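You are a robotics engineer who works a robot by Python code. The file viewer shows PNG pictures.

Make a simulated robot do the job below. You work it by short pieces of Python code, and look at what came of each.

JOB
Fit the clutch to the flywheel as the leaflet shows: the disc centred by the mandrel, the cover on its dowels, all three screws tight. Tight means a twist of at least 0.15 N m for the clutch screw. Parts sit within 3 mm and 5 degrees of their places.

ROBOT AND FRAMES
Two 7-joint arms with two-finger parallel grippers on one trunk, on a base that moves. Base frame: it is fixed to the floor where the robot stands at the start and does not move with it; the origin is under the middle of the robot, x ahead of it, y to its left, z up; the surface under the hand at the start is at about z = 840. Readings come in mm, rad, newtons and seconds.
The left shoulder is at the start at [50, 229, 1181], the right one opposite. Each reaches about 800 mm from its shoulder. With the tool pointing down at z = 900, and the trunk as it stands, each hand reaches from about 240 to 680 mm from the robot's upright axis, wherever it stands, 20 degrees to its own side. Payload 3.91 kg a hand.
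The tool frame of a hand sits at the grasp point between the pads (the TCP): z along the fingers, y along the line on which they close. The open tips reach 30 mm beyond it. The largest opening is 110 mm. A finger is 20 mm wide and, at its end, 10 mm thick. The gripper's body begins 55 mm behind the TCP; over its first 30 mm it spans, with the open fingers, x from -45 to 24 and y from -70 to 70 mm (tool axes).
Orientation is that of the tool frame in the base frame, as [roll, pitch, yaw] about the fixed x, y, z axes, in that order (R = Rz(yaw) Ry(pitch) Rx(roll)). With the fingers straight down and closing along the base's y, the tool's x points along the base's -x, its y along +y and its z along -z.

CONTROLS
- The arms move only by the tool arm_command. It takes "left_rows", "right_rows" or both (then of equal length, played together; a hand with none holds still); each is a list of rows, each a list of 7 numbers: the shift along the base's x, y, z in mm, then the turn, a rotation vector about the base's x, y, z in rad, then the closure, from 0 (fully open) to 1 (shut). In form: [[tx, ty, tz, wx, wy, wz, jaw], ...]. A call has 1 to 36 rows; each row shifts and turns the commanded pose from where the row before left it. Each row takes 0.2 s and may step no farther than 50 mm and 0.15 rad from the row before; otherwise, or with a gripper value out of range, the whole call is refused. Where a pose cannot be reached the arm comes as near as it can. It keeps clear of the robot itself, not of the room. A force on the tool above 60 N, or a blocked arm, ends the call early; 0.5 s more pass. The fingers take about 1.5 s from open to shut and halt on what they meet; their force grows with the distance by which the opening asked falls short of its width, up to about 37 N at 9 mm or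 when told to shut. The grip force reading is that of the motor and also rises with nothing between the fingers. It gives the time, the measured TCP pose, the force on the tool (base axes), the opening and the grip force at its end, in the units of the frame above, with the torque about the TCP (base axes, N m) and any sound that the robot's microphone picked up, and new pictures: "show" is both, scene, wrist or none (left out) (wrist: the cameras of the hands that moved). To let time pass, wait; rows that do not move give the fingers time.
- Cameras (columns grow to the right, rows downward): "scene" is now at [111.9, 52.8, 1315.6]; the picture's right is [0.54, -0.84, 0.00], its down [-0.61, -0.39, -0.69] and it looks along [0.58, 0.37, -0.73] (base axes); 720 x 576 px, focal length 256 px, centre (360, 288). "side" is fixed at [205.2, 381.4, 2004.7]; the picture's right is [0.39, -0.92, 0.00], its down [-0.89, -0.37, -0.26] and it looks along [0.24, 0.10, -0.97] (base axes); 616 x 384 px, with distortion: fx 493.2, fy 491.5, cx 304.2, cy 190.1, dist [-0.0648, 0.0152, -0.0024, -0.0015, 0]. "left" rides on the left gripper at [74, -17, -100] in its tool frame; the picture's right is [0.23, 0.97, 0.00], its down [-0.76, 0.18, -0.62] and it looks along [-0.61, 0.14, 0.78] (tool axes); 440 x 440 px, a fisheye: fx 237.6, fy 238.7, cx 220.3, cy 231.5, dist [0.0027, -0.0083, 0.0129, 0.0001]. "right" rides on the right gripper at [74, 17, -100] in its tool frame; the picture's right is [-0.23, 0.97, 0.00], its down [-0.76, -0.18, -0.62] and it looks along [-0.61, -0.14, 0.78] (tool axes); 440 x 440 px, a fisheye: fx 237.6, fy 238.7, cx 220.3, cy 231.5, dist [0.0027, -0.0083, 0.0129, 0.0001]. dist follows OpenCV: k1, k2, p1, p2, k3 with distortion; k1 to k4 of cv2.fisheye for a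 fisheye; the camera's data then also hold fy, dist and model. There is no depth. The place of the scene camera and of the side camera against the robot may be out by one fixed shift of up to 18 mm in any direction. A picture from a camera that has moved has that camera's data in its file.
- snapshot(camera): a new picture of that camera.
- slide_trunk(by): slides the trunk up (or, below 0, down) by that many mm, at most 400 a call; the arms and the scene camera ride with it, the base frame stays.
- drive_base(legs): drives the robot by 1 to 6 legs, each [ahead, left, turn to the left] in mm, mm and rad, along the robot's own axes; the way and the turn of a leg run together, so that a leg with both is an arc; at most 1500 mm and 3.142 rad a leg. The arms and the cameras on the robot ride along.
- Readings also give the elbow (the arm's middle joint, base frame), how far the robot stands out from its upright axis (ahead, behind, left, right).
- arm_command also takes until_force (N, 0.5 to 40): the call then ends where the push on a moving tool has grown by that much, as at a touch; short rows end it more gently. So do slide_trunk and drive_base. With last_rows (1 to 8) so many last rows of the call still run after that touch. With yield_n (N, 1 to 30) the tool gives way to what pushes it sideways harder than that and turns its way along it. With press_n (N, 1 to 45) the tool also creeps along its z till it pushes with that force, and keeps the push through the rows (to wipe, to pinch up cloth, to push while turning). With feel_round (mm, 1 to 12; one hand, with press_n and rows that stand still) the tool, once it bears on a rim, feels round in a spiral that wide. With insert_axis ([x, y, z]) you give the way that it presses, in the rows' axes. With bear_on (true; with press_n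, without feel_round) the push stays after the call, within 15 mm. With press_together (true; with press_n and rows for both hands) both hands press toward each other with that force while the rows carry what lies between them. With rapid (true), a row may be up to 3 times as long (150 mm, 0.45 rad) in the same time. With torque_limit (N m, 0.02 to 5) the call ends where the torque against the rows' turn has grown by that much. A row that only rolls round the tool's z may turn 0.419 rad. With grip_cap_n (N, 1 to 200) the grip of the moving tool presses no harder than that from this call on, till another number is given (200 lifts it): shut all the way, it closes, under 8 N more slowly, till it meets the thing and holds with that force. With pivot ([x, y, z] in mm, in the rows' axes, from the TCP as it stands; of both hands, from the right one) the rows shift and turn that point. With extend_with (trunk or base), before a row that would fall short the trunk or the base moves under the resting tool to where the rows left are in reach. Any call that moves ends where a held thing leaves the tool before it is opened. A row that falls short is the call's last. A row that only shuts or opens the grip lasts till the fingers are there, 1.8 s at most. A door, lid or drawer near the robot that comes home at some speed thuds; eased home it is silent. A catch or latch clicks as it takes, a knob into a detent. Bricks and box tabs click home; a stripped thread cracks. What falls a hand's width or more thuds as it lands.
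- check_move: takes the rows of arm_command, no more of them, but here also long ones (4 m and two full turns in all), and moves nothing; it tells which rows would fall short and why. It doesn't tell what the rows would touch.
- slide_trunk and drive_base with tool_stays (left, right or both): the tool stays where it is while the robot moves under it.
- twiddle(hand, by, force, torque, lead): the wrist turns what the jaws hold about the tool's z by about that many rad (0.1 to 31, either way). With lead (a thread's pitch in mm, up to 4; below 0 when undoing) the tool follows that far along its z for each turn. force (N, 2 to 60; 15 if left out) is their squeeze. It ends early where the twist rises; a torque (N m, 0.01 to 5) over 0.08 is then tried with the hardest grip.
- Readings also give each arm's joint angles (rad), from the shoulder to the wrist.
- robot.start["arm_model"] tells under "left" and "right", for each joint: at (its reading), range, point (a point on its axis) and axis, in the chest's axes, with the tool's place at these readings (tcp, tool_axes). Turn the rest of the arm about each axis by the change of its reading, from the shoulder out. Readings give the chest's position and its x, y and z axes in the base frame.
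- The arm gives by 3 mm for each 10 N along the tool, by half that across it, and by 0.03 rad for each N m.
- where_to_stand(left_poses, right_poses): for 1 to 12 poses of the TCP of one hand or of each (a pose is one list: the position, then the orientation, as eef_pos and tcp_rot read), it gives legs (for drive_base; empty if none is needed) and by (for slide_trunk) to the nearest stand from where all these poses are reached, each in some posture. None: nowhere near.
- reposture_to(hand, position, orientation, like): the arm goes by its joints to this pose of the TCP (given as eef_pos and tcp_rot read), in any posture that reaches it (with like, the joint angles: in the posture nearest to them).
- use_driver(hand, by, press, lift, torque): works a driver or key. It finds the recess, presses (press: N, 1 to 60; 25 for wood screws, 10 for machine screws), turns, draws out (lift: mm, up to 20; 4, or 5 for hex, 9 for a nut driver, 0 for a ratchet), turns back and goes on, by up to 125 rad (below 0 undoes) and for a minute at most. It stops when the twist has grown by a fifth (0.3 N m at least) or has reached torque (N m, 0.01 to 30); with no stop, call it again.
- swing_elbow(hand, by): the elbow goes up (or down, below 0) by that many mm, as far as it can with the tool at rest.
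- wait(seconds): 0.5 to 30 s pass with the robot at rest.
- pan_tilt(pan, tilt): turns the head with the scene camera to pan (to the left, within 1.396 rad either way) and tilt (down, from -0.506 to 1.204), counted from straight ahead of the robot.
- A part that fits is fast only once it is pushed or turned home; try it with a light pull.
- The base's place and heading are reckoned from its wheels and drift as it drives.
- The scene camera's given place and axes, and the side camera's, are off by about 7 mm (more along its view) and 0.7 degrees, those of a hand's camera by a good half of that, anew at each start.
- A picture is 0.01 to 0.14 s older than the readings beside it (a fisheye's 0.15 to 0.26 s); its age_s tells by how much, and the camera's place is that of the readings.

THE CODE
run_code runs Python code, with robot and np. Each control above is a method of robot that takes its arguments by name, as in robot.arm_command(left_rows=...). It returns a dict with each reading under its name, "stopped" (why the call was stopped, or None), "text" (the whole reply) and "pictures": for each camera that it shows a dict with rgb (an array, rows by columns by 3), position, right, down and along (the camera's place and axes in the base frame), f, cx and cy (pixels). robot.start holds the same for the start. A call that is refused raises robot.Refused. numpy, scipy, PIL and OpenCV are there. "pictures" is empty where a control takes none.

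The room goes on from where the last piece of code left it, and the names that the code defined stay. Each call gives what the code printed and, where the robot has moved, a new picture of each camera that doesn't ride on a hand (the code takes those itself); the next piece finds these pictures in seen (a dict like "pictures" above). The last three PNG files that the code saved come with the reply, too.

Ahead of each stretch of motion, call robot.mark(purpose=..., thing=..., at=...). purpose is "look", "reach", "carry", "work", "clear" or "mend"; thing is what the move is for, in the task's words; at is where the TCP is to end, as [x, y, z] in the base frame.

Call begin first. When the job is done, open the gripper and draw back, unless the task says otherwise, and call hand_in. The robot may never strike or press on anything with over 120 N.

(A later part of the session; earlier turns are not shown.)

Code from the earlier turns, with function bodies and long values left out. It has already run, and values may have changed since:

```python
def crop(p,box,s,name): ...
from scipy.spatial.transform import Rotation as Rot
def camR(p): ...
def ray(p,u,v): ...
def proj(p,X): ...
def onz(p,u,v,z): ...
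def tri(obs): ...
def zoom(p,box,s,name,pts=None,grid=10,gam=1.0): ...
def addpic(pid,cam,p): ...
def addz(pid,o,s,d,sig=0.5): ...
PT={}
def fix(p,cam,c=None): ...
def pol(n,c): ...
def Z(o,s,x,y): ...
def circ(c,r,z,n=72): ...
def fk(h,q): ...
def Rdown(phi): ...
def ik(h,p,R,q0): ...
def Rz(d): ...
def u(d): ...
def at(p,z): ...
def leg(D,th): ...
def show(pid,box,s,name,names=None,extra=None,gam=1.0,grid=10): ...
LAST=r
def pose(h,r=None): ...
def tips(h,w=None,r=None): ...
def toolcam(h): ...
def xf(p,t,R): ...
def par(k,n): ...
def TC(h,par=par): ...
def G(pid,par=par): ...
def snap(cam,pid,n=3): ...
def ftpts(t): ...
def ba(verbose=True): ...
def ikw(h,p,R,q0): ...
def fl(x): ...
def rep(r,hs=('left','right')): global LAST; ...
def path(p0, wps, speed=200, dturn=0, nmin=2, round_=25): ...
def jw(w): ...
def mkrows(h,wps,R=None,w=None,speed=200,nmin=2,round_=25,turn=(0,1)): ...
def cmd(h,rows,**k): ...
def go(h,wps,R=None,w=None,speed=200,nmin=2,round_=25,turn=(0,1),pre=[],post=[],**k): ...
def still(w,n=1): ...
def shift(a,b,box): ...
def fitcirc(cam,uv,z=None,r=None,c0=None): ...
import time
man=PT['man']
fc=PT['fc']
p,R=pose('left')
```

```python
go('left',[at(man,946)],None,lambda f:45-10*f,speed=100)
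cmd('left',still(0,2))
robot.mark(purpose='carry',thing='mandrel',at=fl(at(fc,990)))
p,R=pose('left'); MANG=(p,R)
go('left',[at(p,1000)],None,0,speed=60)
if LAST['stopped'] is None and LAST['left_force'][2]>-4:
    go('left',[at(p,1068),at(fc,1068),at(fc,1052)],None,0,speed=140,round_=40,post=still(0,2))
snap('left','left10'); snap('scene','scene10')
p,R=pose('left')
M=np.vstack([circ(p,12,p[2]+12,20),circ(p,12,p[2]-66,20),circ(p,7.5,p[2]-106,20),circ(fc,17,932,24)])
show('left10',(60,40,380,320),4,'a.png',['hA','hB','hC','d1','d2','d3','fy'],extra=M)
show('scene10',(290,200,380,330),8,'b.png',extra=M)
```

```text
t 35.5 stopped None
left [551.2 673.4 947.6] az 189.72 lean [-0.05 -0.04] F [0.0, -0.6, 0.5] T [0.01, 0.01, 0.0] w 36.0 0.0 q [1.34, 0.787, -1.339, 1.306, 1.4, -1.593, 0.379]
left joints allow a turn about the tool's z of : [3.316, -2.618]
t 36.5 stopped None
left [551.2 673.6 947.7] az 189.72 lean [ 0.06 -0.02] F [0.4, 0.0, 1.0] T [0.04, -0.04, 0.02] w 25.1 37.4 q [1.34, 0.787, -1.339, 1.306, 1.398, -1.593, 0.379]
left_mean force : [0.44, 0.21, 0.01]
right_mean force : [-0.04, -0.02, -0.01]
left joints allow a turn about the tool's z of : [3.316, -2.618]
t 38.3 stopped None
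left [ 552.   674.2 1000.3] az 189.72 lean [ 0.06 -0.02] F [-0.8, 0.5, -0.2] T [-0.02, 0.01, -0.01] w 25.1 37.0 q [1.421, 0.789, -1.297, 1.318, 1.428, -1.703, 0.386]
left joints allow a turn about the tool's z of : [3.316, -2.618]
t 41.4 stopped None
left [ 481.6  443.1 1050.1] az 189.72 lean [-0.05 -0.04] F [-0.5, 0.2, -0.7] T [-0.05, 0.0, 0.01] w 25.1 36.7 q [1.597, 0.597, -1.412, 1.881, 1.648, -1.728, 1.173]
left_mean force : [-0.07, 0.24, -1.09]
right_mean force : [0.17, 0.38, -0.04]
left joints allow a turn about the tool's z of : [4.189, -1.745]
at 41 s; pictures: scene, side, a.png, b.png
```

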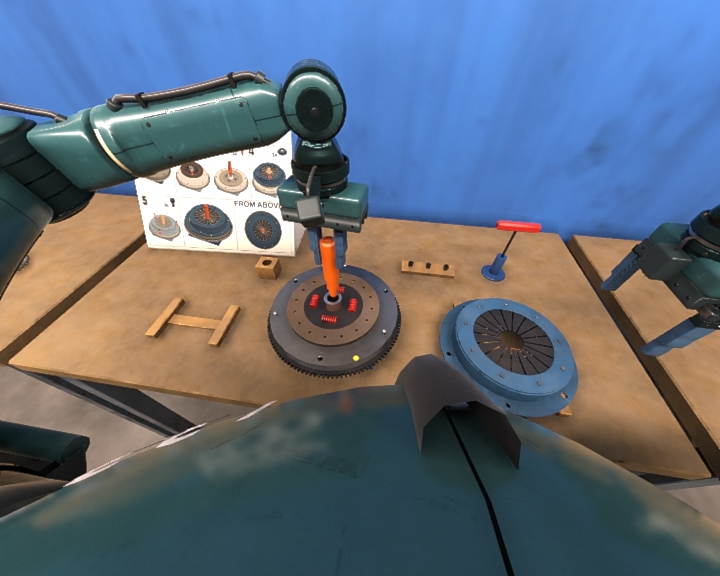

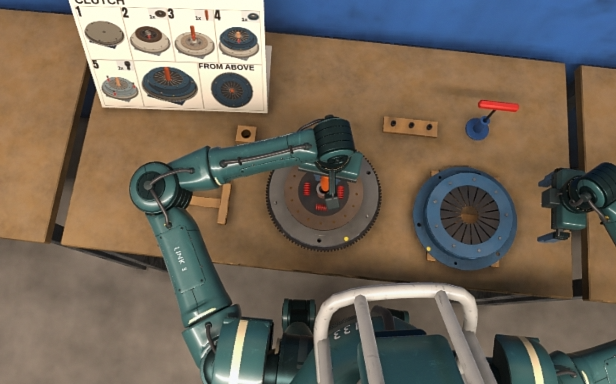

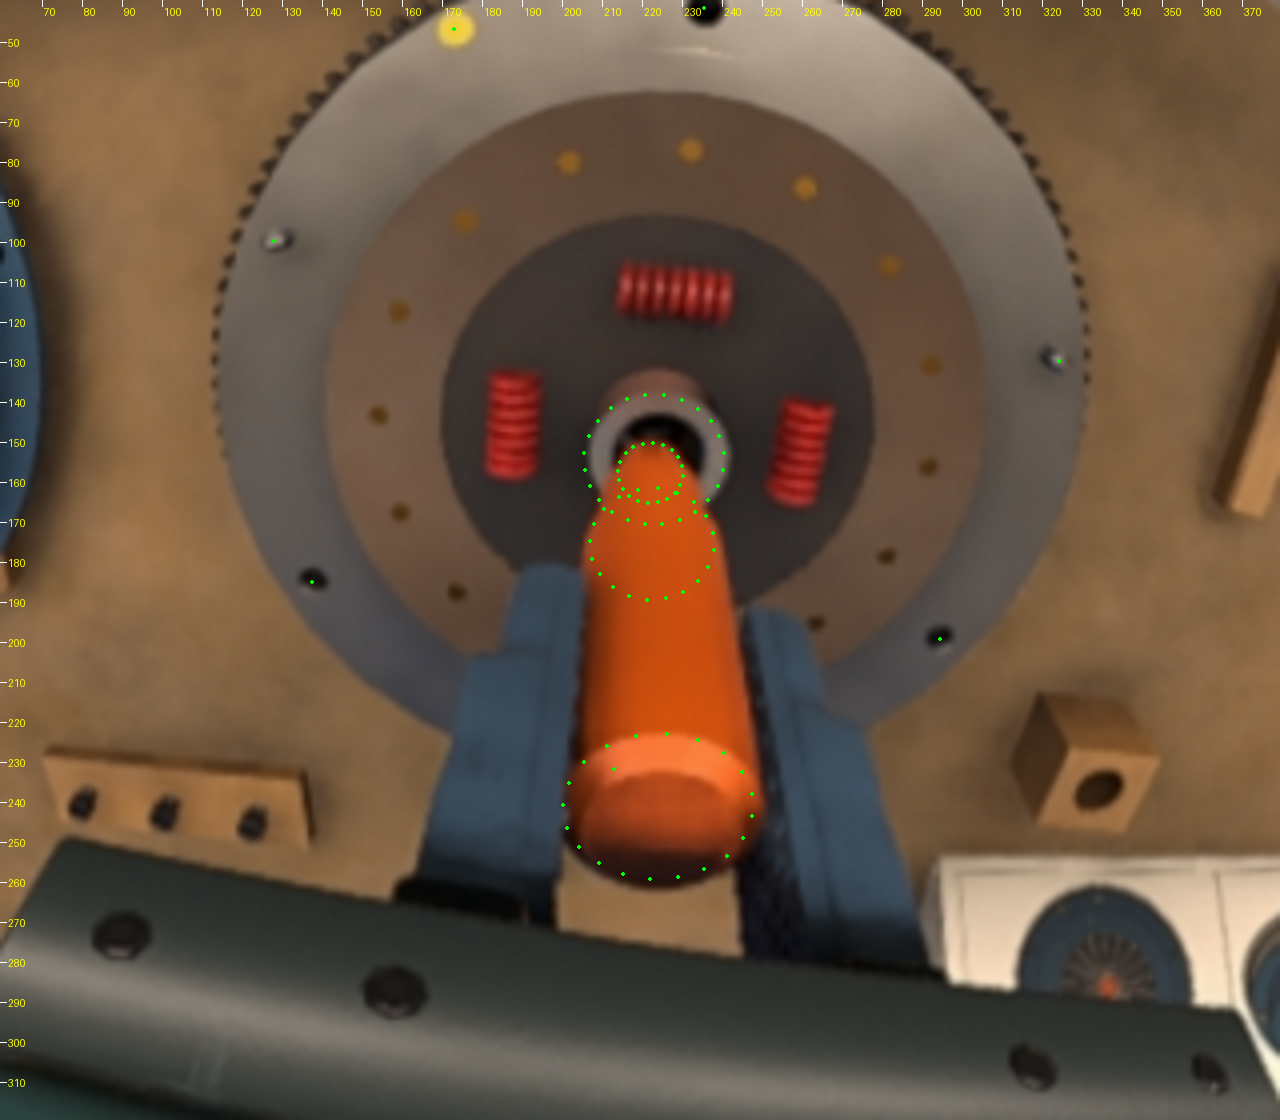

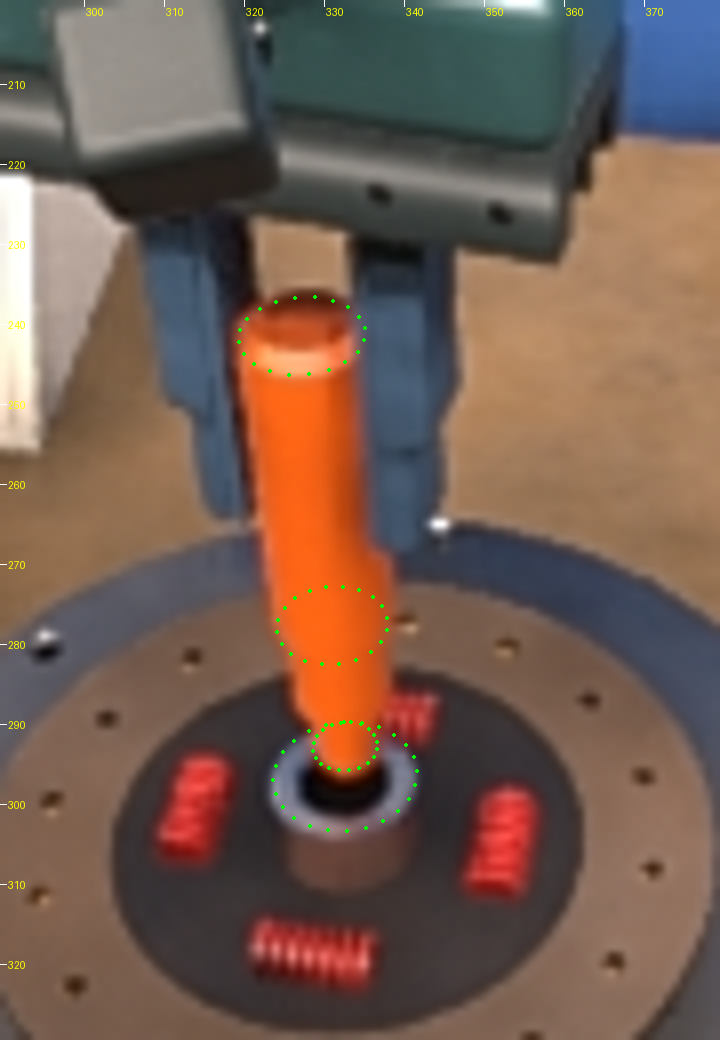

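```python
addz('left10',(60,40),4,dict(fy=(455,29),hB=(313,579),hC=(939,636),d1=(273,241),d3=(1057,361),s1=(252,827),s2=(163,818),s3=(81,807)))
p,R=pose('left')
go('left',[at(fc,1041),at(fc,992)],None,0,speed=22,round_=2,until_force=8)
```

```text
t 44.8 stopped None
left [482.4 446.  993.7] az 189.72 lean [ 0.06 -0.02] F [0.2, -0.3, 1.7] T [0.03, 0.03, -0.02] w 25.1 37.0 q [1.492, 0.611, -1.471, 1.895, 1.527, -1.641, 1.159]
left joints allow a turn about the tool's z of : [4.014, -1.745]
at 45 s; pictures: scene, side
```

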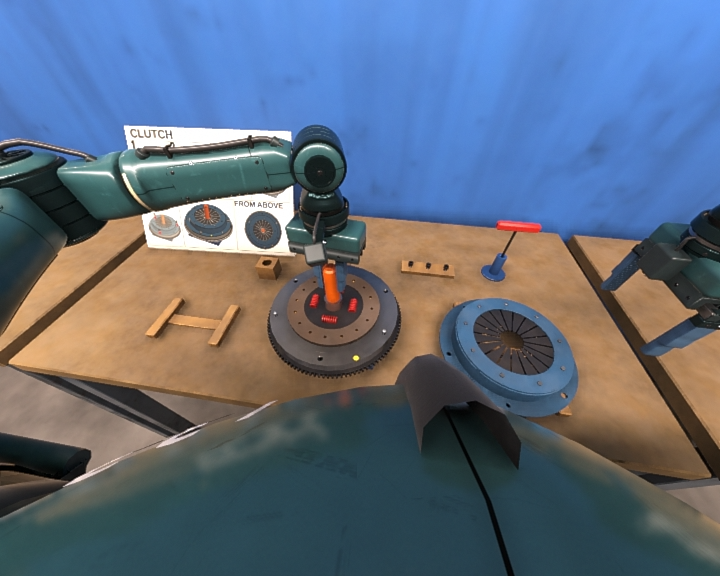

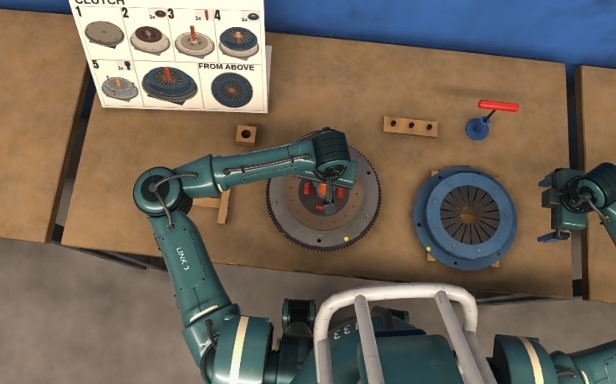

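```python
robot.mark(purpose='work',thing='mandrel',at=fl(at(fc,992)))
cmd('left',[[0,0,-1.5,0,0,0,1]]*10,until_force=12)
time.sleep(0.4)
snap('left','left11'); snap('scene','scene11')
p,R=pose('left')
M=np.vstack([circ(fc,75,911),circ(fc,17,932,24)])
show('left11',(60,20,380,300),4,'a.png',['hA','hB','hC','d1','d2','d3','fy'],extra=M)
show('scene11',(290,240,380,330),10,'b.png')
```

```text
t 46.3 stopped stopped in row 5 (left hand): the force on the tool changed by as much as was asked; the commanded pose now lies on the row's line, as far along as the tool got
left [482.4 445.8 993.7] az 189.72 lean [0.05 0.04] F [-0.6, 0.6, 1.1] T [0.04, 0.04, 0.03] w 25.1 37.2 q [1.491, 0.611, -1.47, 1.895, 1.527, -1.642, 1.161]
left joints allow a turn about the tool's z of : [4.014, -1.745]
stopped in row 5 (left hand) : the force on the tool changed by as much as was asked; the commanded pose now lies on the row's line, as far along as the tool got
at 46 s; pictures: scene, side, a.png, b.png
```

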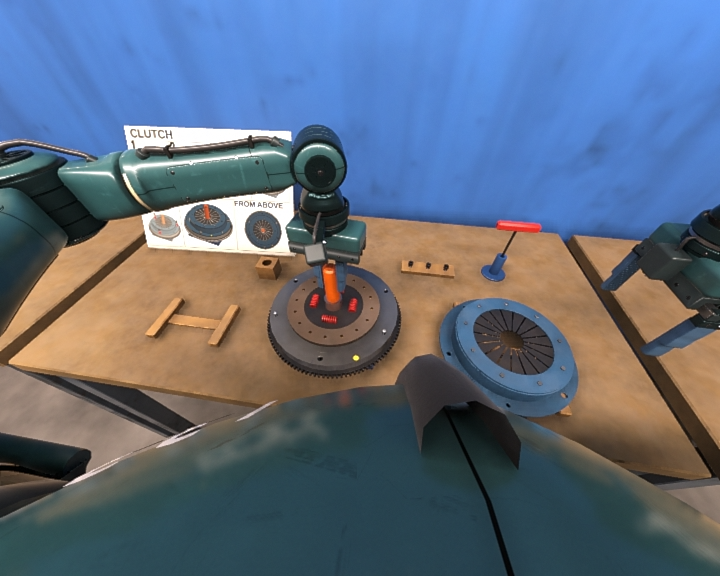

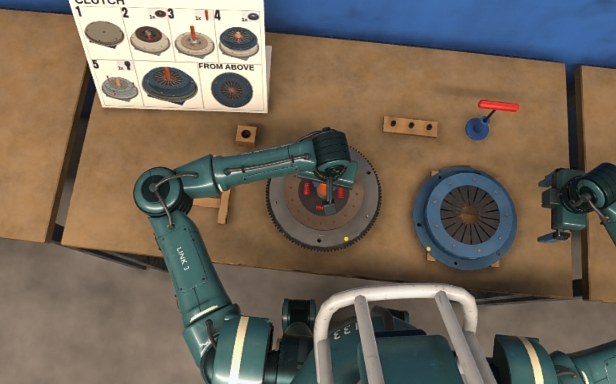

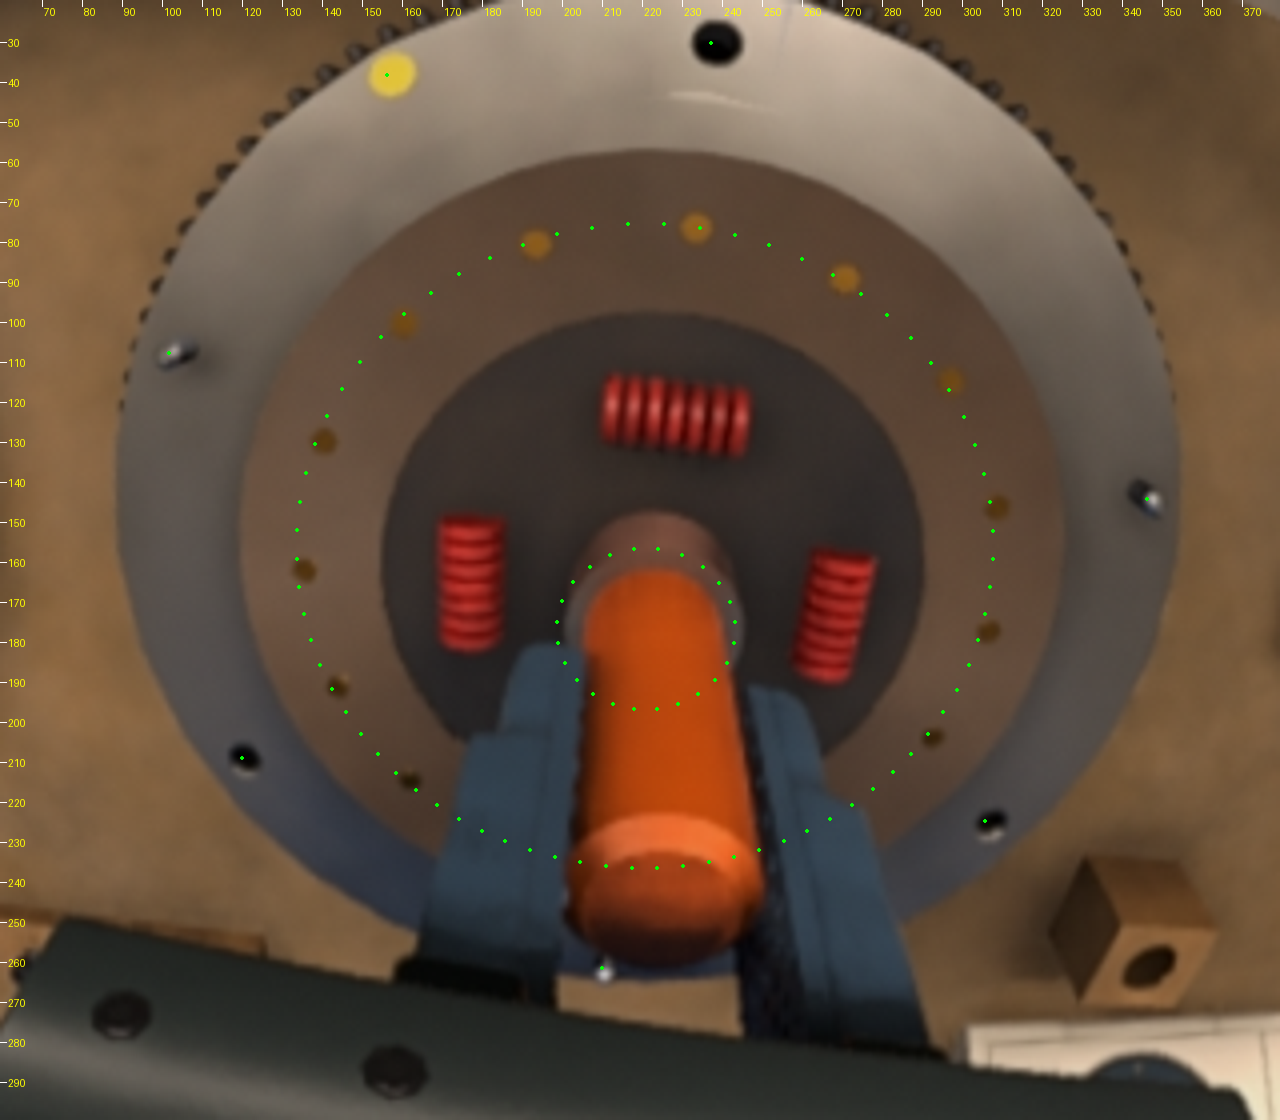

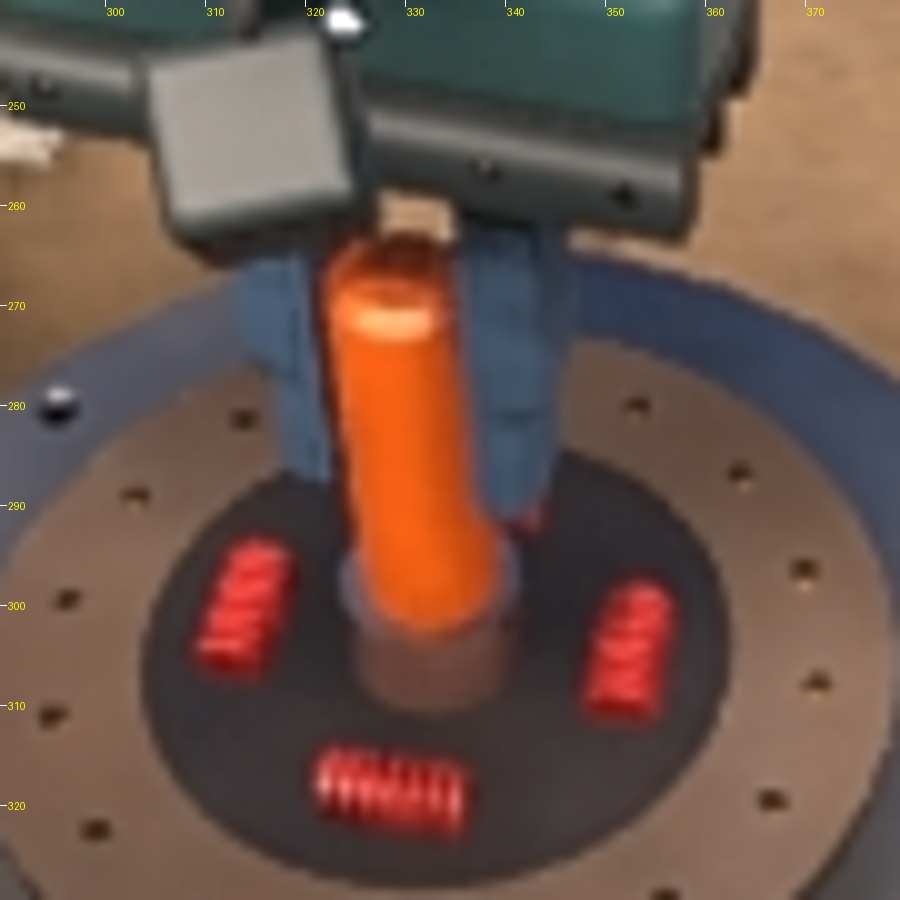

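```python
addz('left11',(60,20),4,dict(fy=(392,74),hA=(717,43),hB=(245,760),hC=(991,825),d1=(171,355),d3=(1152,500),d2=(604,972)))
ba(['fc','d1','d2','d3','s1','s2','s3'])
cc=np.mean([PT['r%d'%i] for i in range(1,10)],0); fc=PT['fc']; print(cc,PT['ca'])
def Rtilt(phi,t): return Rot.from_rotvec(u(phi+90)*np.radians(t)).as_matrix()@Rdown(phi)
print(Rtilt(0,6))
gL=at(cc+106*u(105),895); gR=at(cc+106*u(285),895)
robot.mark(purpose='clear',thing='mandrel',at=fl(at(fc,1060)))
cmd('left',still(50))
p,R=pose('left')
rl=mkrows('left',[at(p,1068),at(gL+10*u(105),1040),gL],Rtilt(105,6),lambda f:min(90,50+200*f),speed=200,round_=28,turn=(0.13,0.9))
rr=mkrows('right',[at(gR+4*u(285),940),gR],Rtilt(285,6),90,speed=100)
rr=still(110,len(rl)-len(rr))+rr
print(len(rl),robot.check_move(left_rows=rl,right_rows=rr)['text'])
```

```text
c_scene [-2.56 17.49  1.2 ] [-1.21  0.63 -0.06]
c_side [ 3.66  3.8  13.27] [-0.43  0.01 -0.15]
c_left [-1.7  -1.08 -2.81] [ 0.22 -0.07  0.28]
c_right [-3.24  0.83  7.95] [-0.38  0.31 -0.01]
s_0 [-0.01  3.28] -0.371225583171511
ft [  9.33  29.89  22.76 -62.93  24.78  45.16] rms 0.45765237141714715
d1 [465.96 333.27 910.4 ] [0.39 0.41 0.74] [0.4, 0.1, 0.2, 0.3, 0.1, 0.5, 0.2, 0.2, 0.1]
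d2 [590.47 476.49 910.43] [0.68 0.5  0.76] [0.2, 0.2, 0.1, 0.4, 0.3, 0.5, 0.4]
d3 [415.48 535.16 910.38] [0.36 0.37 0.74] [0.3, 0.1, 0.0, 0.2, 0.2, 0.2, 0.3, 0.1, 0.5, 0.4]
fc [482.28 444.56 903.07] [0.5  0.47 0.75] [0.2, 0.5, 0.1, 0.3, 0.3, 0.2, 0.0, 0.2]
s1 [722.24 353.99 858.98] [1.33 0.66 1.43] [0.2, 0.3, 0.5, 0.4, 0.3]
s2 [734.9  310.99 858.98] [1.34 0.68 1.43] [0.2, 0.1, 0.3, 0.4, 0.2]
s3 [747.07 268.05 858.98] [1.37 0.72 1.43] [0.1, 0.3, 0.2, 0.4, 0.4]
[564.14 114.7  891.98] [504.99 210.87 857.39]
[[ 0.99  0.   -0.1 ]
 [ 0.   -1.   -0.  ]
 [-0.1   0.   -0.99]]
t 47.1 stopped None
left [482.4 445.8 993.7] az 189.72 lean [ 0.06 -0.02] F [-0.8, 1.0, 1.1] T [-0.02, 0.03, 0.01] w 49.8 0.1 q [1.491, 0.611, -1.47, 1.895, 1.527, -1.642, 1.161]
left_mean force : [-0.08, -0.13, 0.1]
right_mean force : [0.06, -0.03, 0.14]
left joints allow a turn about the tool's z of : [4.014, -1.745]
16 every row is in reach
at 47 s; pictures: scene, side
```

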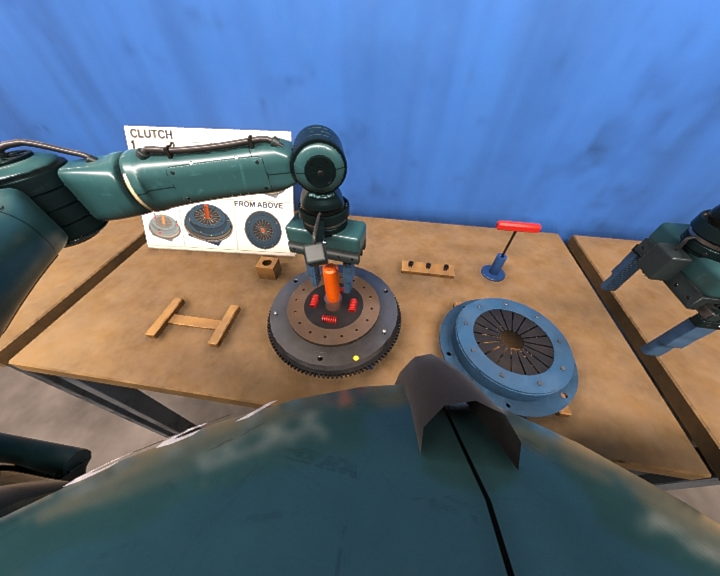

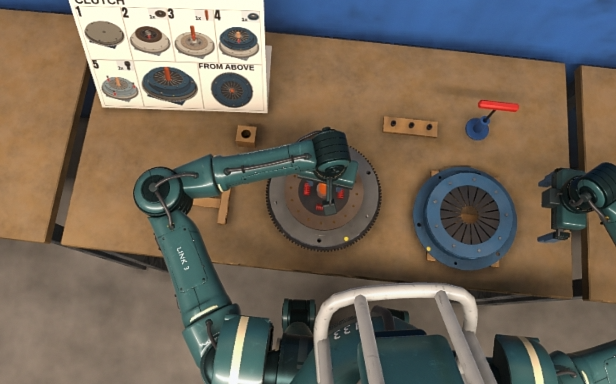

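```python
robot.mark(purpose='reach',thing='cover',at=fl(gL))
rep(robot.arm_command(left_rows=rl+still(90,2),right_rows=rr+still(90,2)))
snap('left','left12'); snap('right','right12')
CN=['cy','ca','cb','ce','cd','cg']+['r%d'%i for i in range(1,10)]
M=np.vstack([circ(cc,100,857.4),circ(cc,100,891)])
show('left12',(40,60,400,320),4,'a.png',CN,extra=M,gam=0.7)
show('right12',(40,60,400,320),4,'b.png',CN,extra=M,gam=0.7)
```

```text
t 50.8 stopped None
left [537.  215.6 893.6] az 104.91 lean [ 1.33 -5.57] F [0.4, 0.1, 0.5] T [0.0, -0.02, 0.04] w 89.6 0.1 q [1.347, -0.073, -1.627, 1.354, 1.379, -1.388, -0.159]
right [591.9  13.7 894.9] az 284.83 lean [-1.52  5.87] F [-0.1, 1.0, 0.2] T [0.01, 0.02, 0.03] w 89.9 0.1 q [0.892, 1.236, -1.091, 1.909, -1.74, 1.417, 2.22]
left_mean force : [-0.18, 0.16, -0.41]
right_mean force : [-0.07, -0.04, -0.51]
left joints allow a turn about the tool's z of : [2.793, -3.491]
right joints allow a turn about the tool's z of : [0.698, -5.236]
at 51 s; pictures: scene, side, a.png, b.png
```

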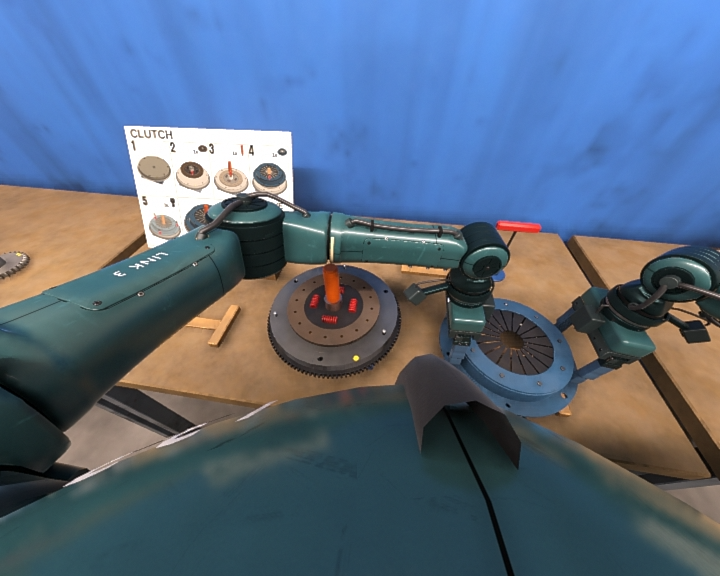

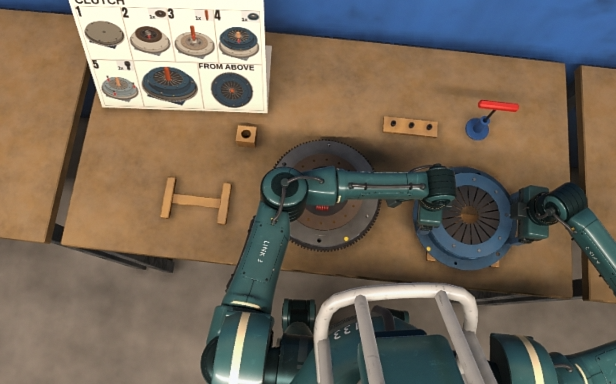

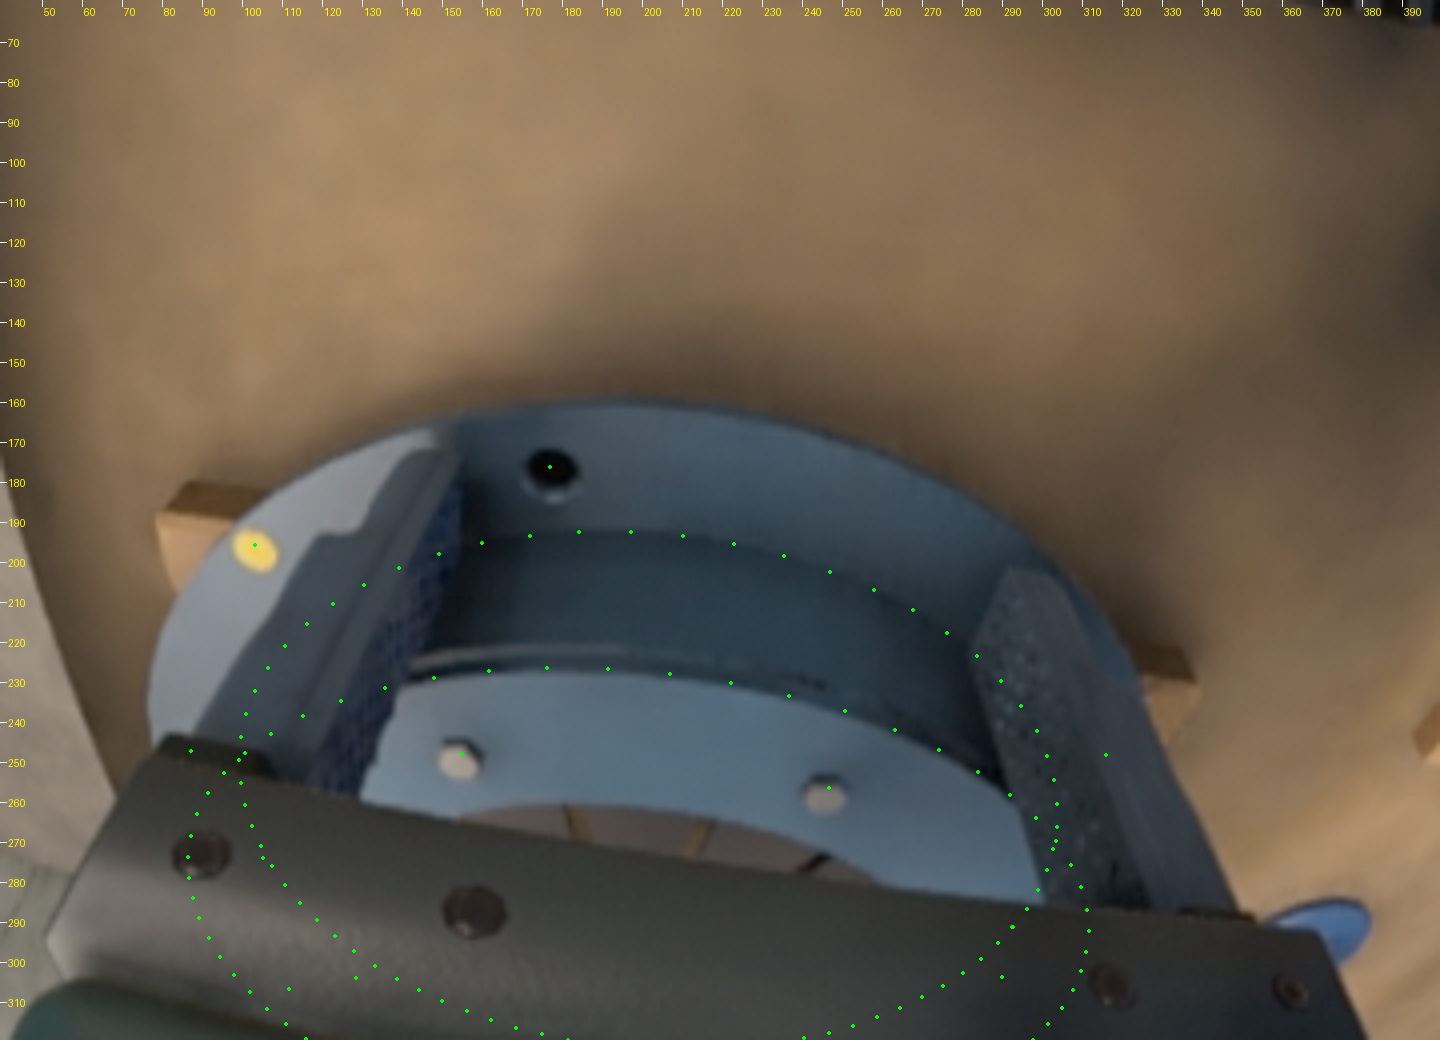

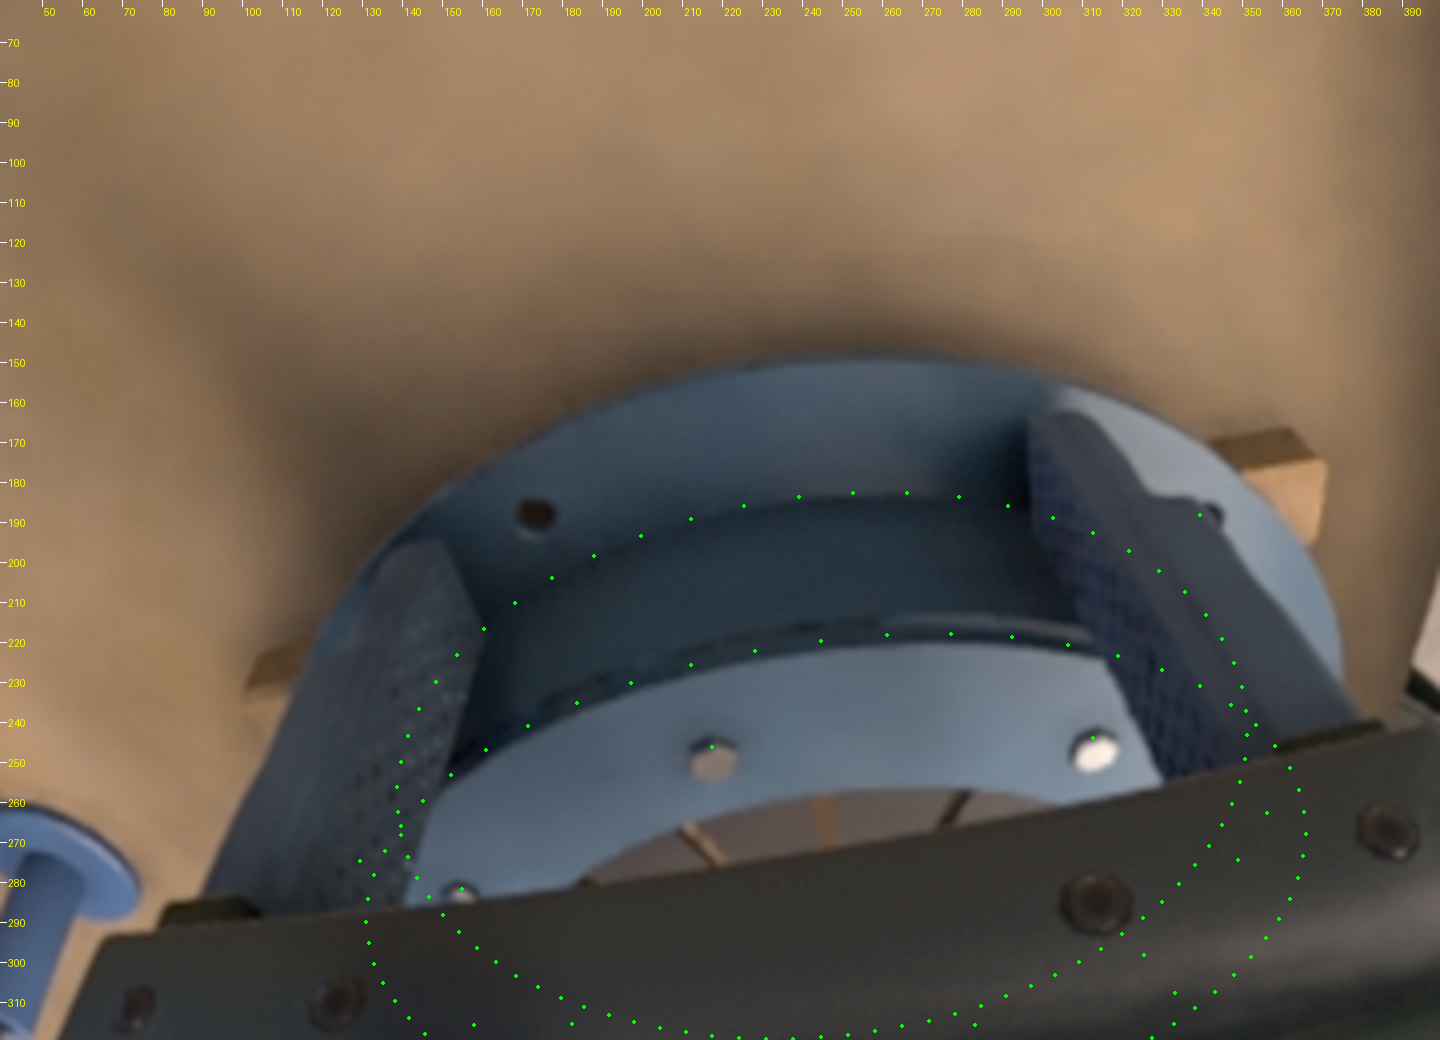

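```python
addz('left12',(40,60),4,dict(cy=(255,550),ca=(551,476),r4=(459,762),r3=(825,798)),0.7)
addz('right12',(40,60),4,dict(cf=(536,520),r8=(714,763),r7=(1096,754)),0.7)
def mid(): return (pose('left')[0]+pose('right')[0])/2
def both(rows,**k):
    rows=[fl(r[:6])+[jw(90)] for r in rows]
    r=rep(robot.arm_command(left_rows=rows,right_rows=rows,pivot=fl(mid()-pose('right')[0]),**k))
    d=pose('left')[0]-pose('right')[0]; print('mid',mid(),'dist',np.linalg.norm(d),'az',np.degrees(np.arctan2(d[1],d[0])),'dz',d[2]); return r
both(still(90,6),press_n=32,press_together=True)
snap('left','left13'); snap('right','right13')
show('left13',(40,60,400,320),3,'a.png',CN,extra=M,gam=0.7)
show('right13',(40,60,400,320),3,'b.png',CN,extra=M,gam=0.7)
```

```text
t 52.2 stopped None
left [540.3 211.9 894.7] az 105.08 lean [ 0.67 -2.84] F [-12.0, 29.8, 3.3] T [0.82, 0.38, -0.37] w 90.4 3.3 q [1.354, -0.12, -1.634, 1.295, 1.384, -1.429, -0.168]
right [590.7  16.1 894.8] az 285.63 lean [-0.95  3.06] F [7.1, -29.0, 0.3] T [-0.87, -0.2, 0.78] w 90.2 1.4 q [0.902, 1.211, -1.098, 1.922, -1.787, 1.463, 2.248]
left_mean force : [-8.23, 20.75, 3.0]
right_mean force : [5.52, -19.9, 0.46]
left joints allow a turn about the tool's z of : [2.793, -3.491]
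right joints allow a turn about the tool's z of : [0.698, -5.236]
mid [565.5  114.   894.75] dist 202.18261547422918 az 104.43488809220555 dz -0.09999999999990905
at 52 s; pictures: scene, side, a.png, b.png
```

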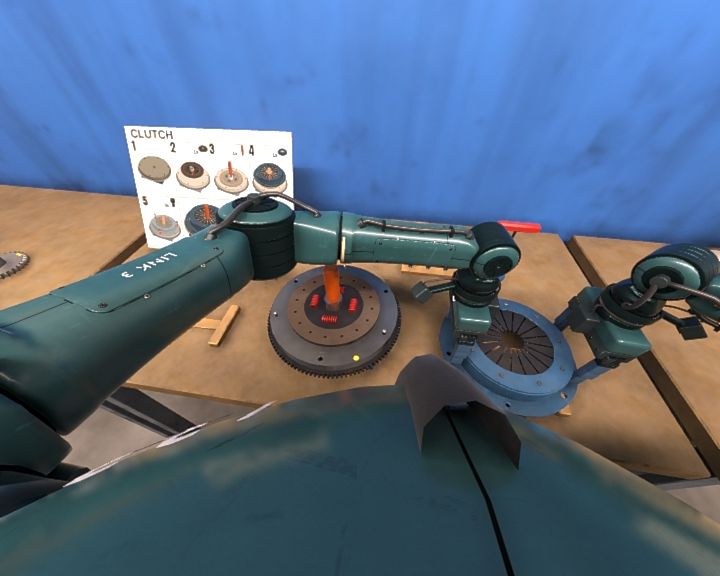

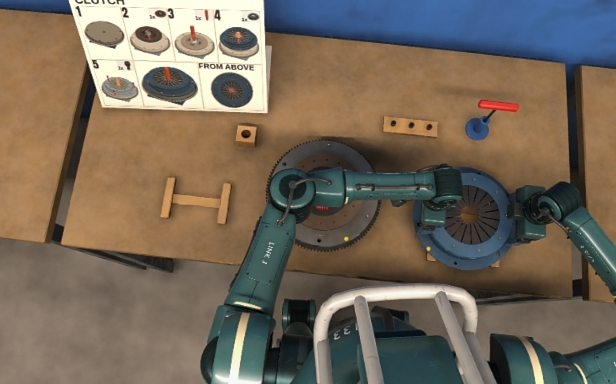

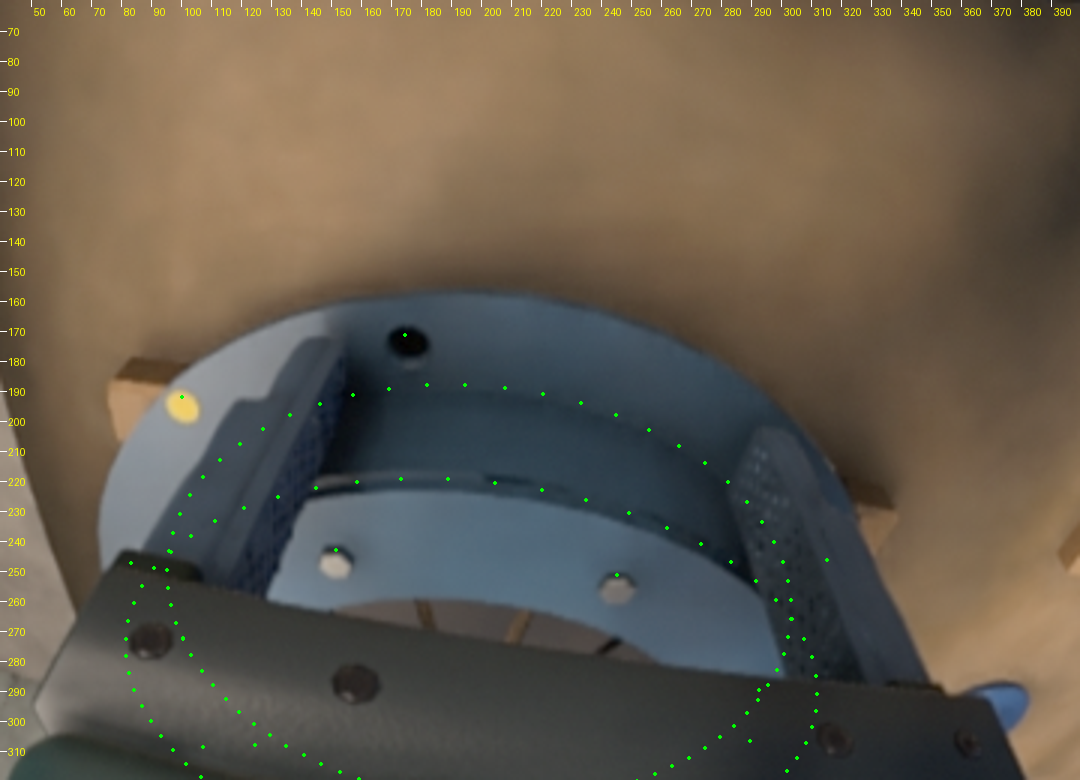

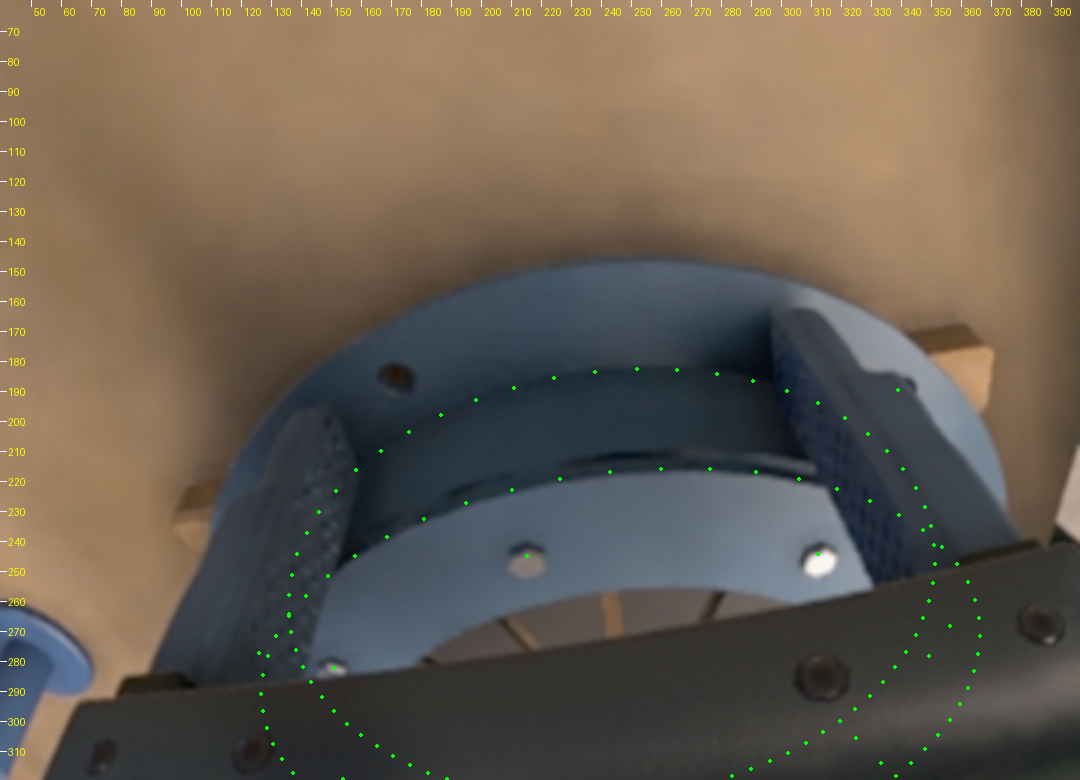

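```python
robot.mark(purpose='carry',thing='cover',at=fl(at(fc+101*u(0),945)))
both([[0,0,2,0,0,0]]*6+still(90,3),press_n=33,press_together=True)
snap('left','left14'); snap('right','right14')
print(shift('left13','left14',(130,215,270,275)),shift('right13','right14',(190,205,330,260)))
show('left14',(40,60,400,320),3,'a.png',gam=0.7)
show('right14',(40,60,400,320),3,'b.png',gam=0.7)
```

```text
t 54.2 stopped None
left [541.2 212.6 897.6] az 104.68 lean [ 0.43 -2.02] F [-8.3, 33.6, -11.9] T [1.14, 0.26, -0.57] w 90.8 4.3 q [1.363, -0.129, -1.628, 1.288, 1.388, -1.45, -0.173]
right [591.3  16.1 901.9] az 284.94 lean [-0.99  2.46] F [8.8, -31.7, -11.6] T [-1.06, -0.35, 0.4] w 91.2 4.4 q [0.916, 1.215, -1.091, 1.937, -1.785, 1.489, 2.274]
left_mean force : [-9.2, 30.9, -10.33]
right_mean force : [8.29, -31.23, -11.49]
left joints allow a turn about the tool's z of : [2.793, -3.491]
right joints allow a turn about the tool's z of : [0.698, -5.236]
mid [566.25 114.35 899.75] dist 202.83182689114642 az 104.30349848468437 dz -4.2999999999999545
[ 2.28 -2.8 ] [-0.86 -1.54]
at 54 s; pictures: scene, side, a.png, b.png
```

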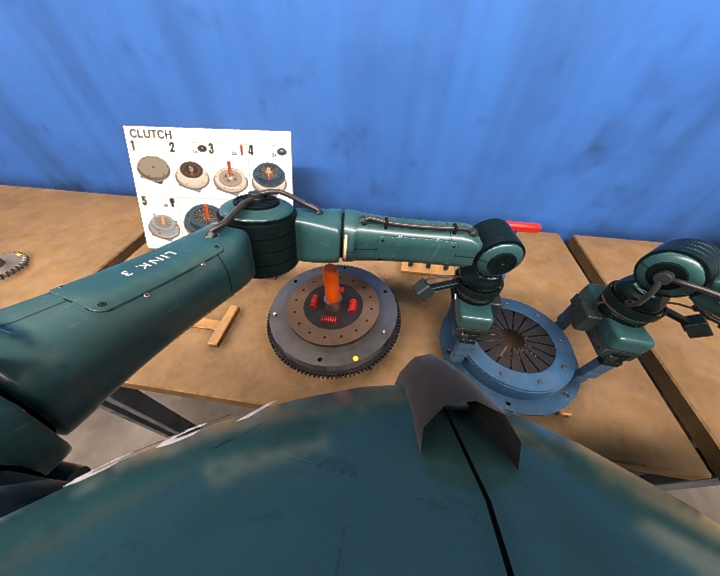

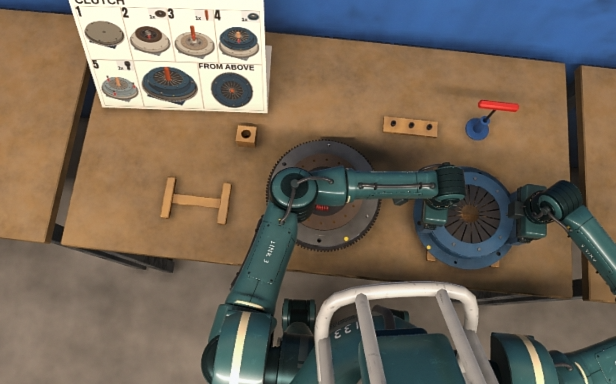

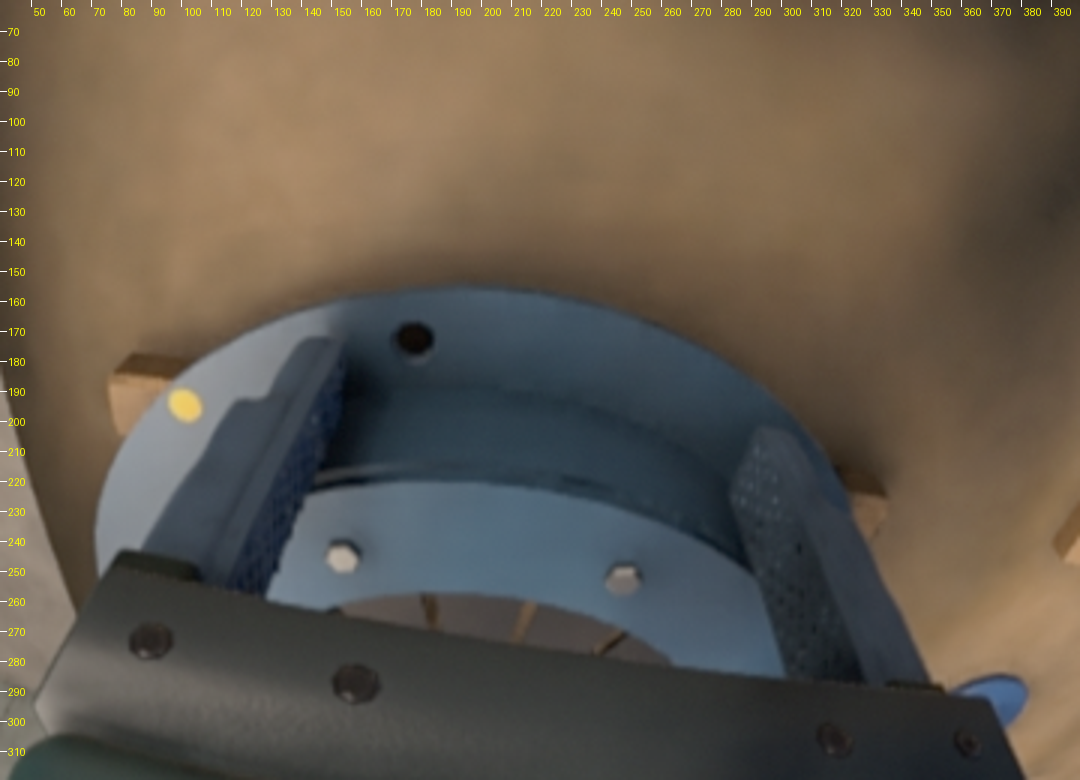

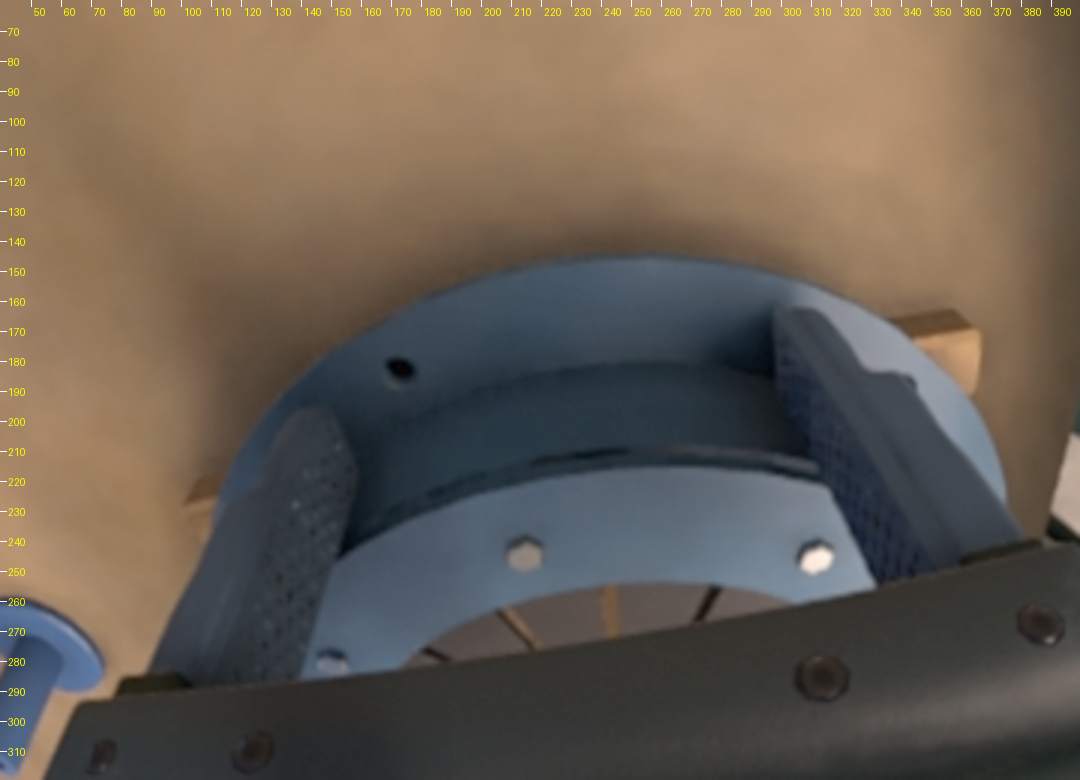

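```python
both([[0,0,3,0,0,0]]*5+still(90,3),press_n=34,press_together=True)
snap('left','left15'); snap('right','right15')
print(shift('left14','left15',(130,215,270,275)),shift('right14','right15',(190,205,330,260)))
show('left15',(40,60,400,320),3,'a.png',gam=0.7)
show('right15',(40,60,400,320),3,'b.png',gam=0.7)
print(LAST['text'])
```

```text
t 56.0 stopped None
left [542.1 212.3 911.8] az 105.02 lean [ 0.32 -2.23] F [-9.0, 32.3, -11.5] T [0.94, 0.28, -0.46] w 90.9 4.8 q [1.382, -0.124, -1.606, 1.302, 1.403, -1.473, -0.164]
right [591.3  15.8 915.2] az 284.43 lean [-1.12  2.37] F [8.6, -32.4, -12.2] T [-1.07, -0.32, 0.29] w 91.7 5.6 q [0.939, 1.218, -1.075, 1.95, -1.763, 1.527, 2.285]
left_mean force : [-9.3, 32.81, -11.72]
right_mean force : [9.01, -32.83, -12.44]
left joints allow a turn about the tool's z of : [2.793, -3.491]
right joints allow a turn about the tool's z of : [0.698, -5.236]
mid [566.7  114.05 913.5 ] dist 202.59429903133994 az 104.05682384761359 dz -3.400000000000091
[ 3.55 -2.84] [-1.63 -0.56]
time: 56.0
left_eef_pos: [542.1, 212.3, 911.8]
left_tcp_rot: [-3.137, 0.039, 1.833]
left_force: [-9.0, 32.3, -11.5]
left_mean force: [-9.3, 32.81, -11.72]
left_wrist_torque: [0.94, 0.28, -0.46]
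left_width: 90.9
left_gripper_force: 4.8
left_joint angles: [1.382, -0.124, -1.606, 1.302, 1.403, -1.473, -0.164]
left_elbow: [395.0, 484.2, 1124.4]
right_eef_pos: [591.3, 15.8, 915.2]
right_tcp_rot: [3.133, 0.045, -1.319]
right_force: [8.6, -32.4, -12.2]
right_mean force: [9.01, -32.83, -12.44]
right_wrist_torque: [-1.07, -0.32, 0.29]
right_width: 91.7
right_gripper_force: 5.6
right_joint angles: [0.939, 1.218, -1.075, 1.95, -1.763, 1.527, 2.285]
right_elbow: [406.0, -228.5, 1119.2]
left joints allow a turn about the tool's z of: [2.793, -3.491]
right joints allow a turn about the tool's z of: [0.698, -5.236]
trunk travel left (down, up): [-402.0, 101.0]
robot x, y, heading: [113.3, 222.6, 0.291]
stands out: [471.0, 295.0, 295.0, 583.0]
chest position: [113.6, 220.7, 1182.6]
chest axes: [[0.9586, 0.2847, -0.0017], [-0.2847, 0.9586, 0.0009], [0.0018, -0.0004, 1.0]]
head pan, tilt: [0.152, 0.812]
at 56 s; pictures: scene, side, a.png, b.png
```

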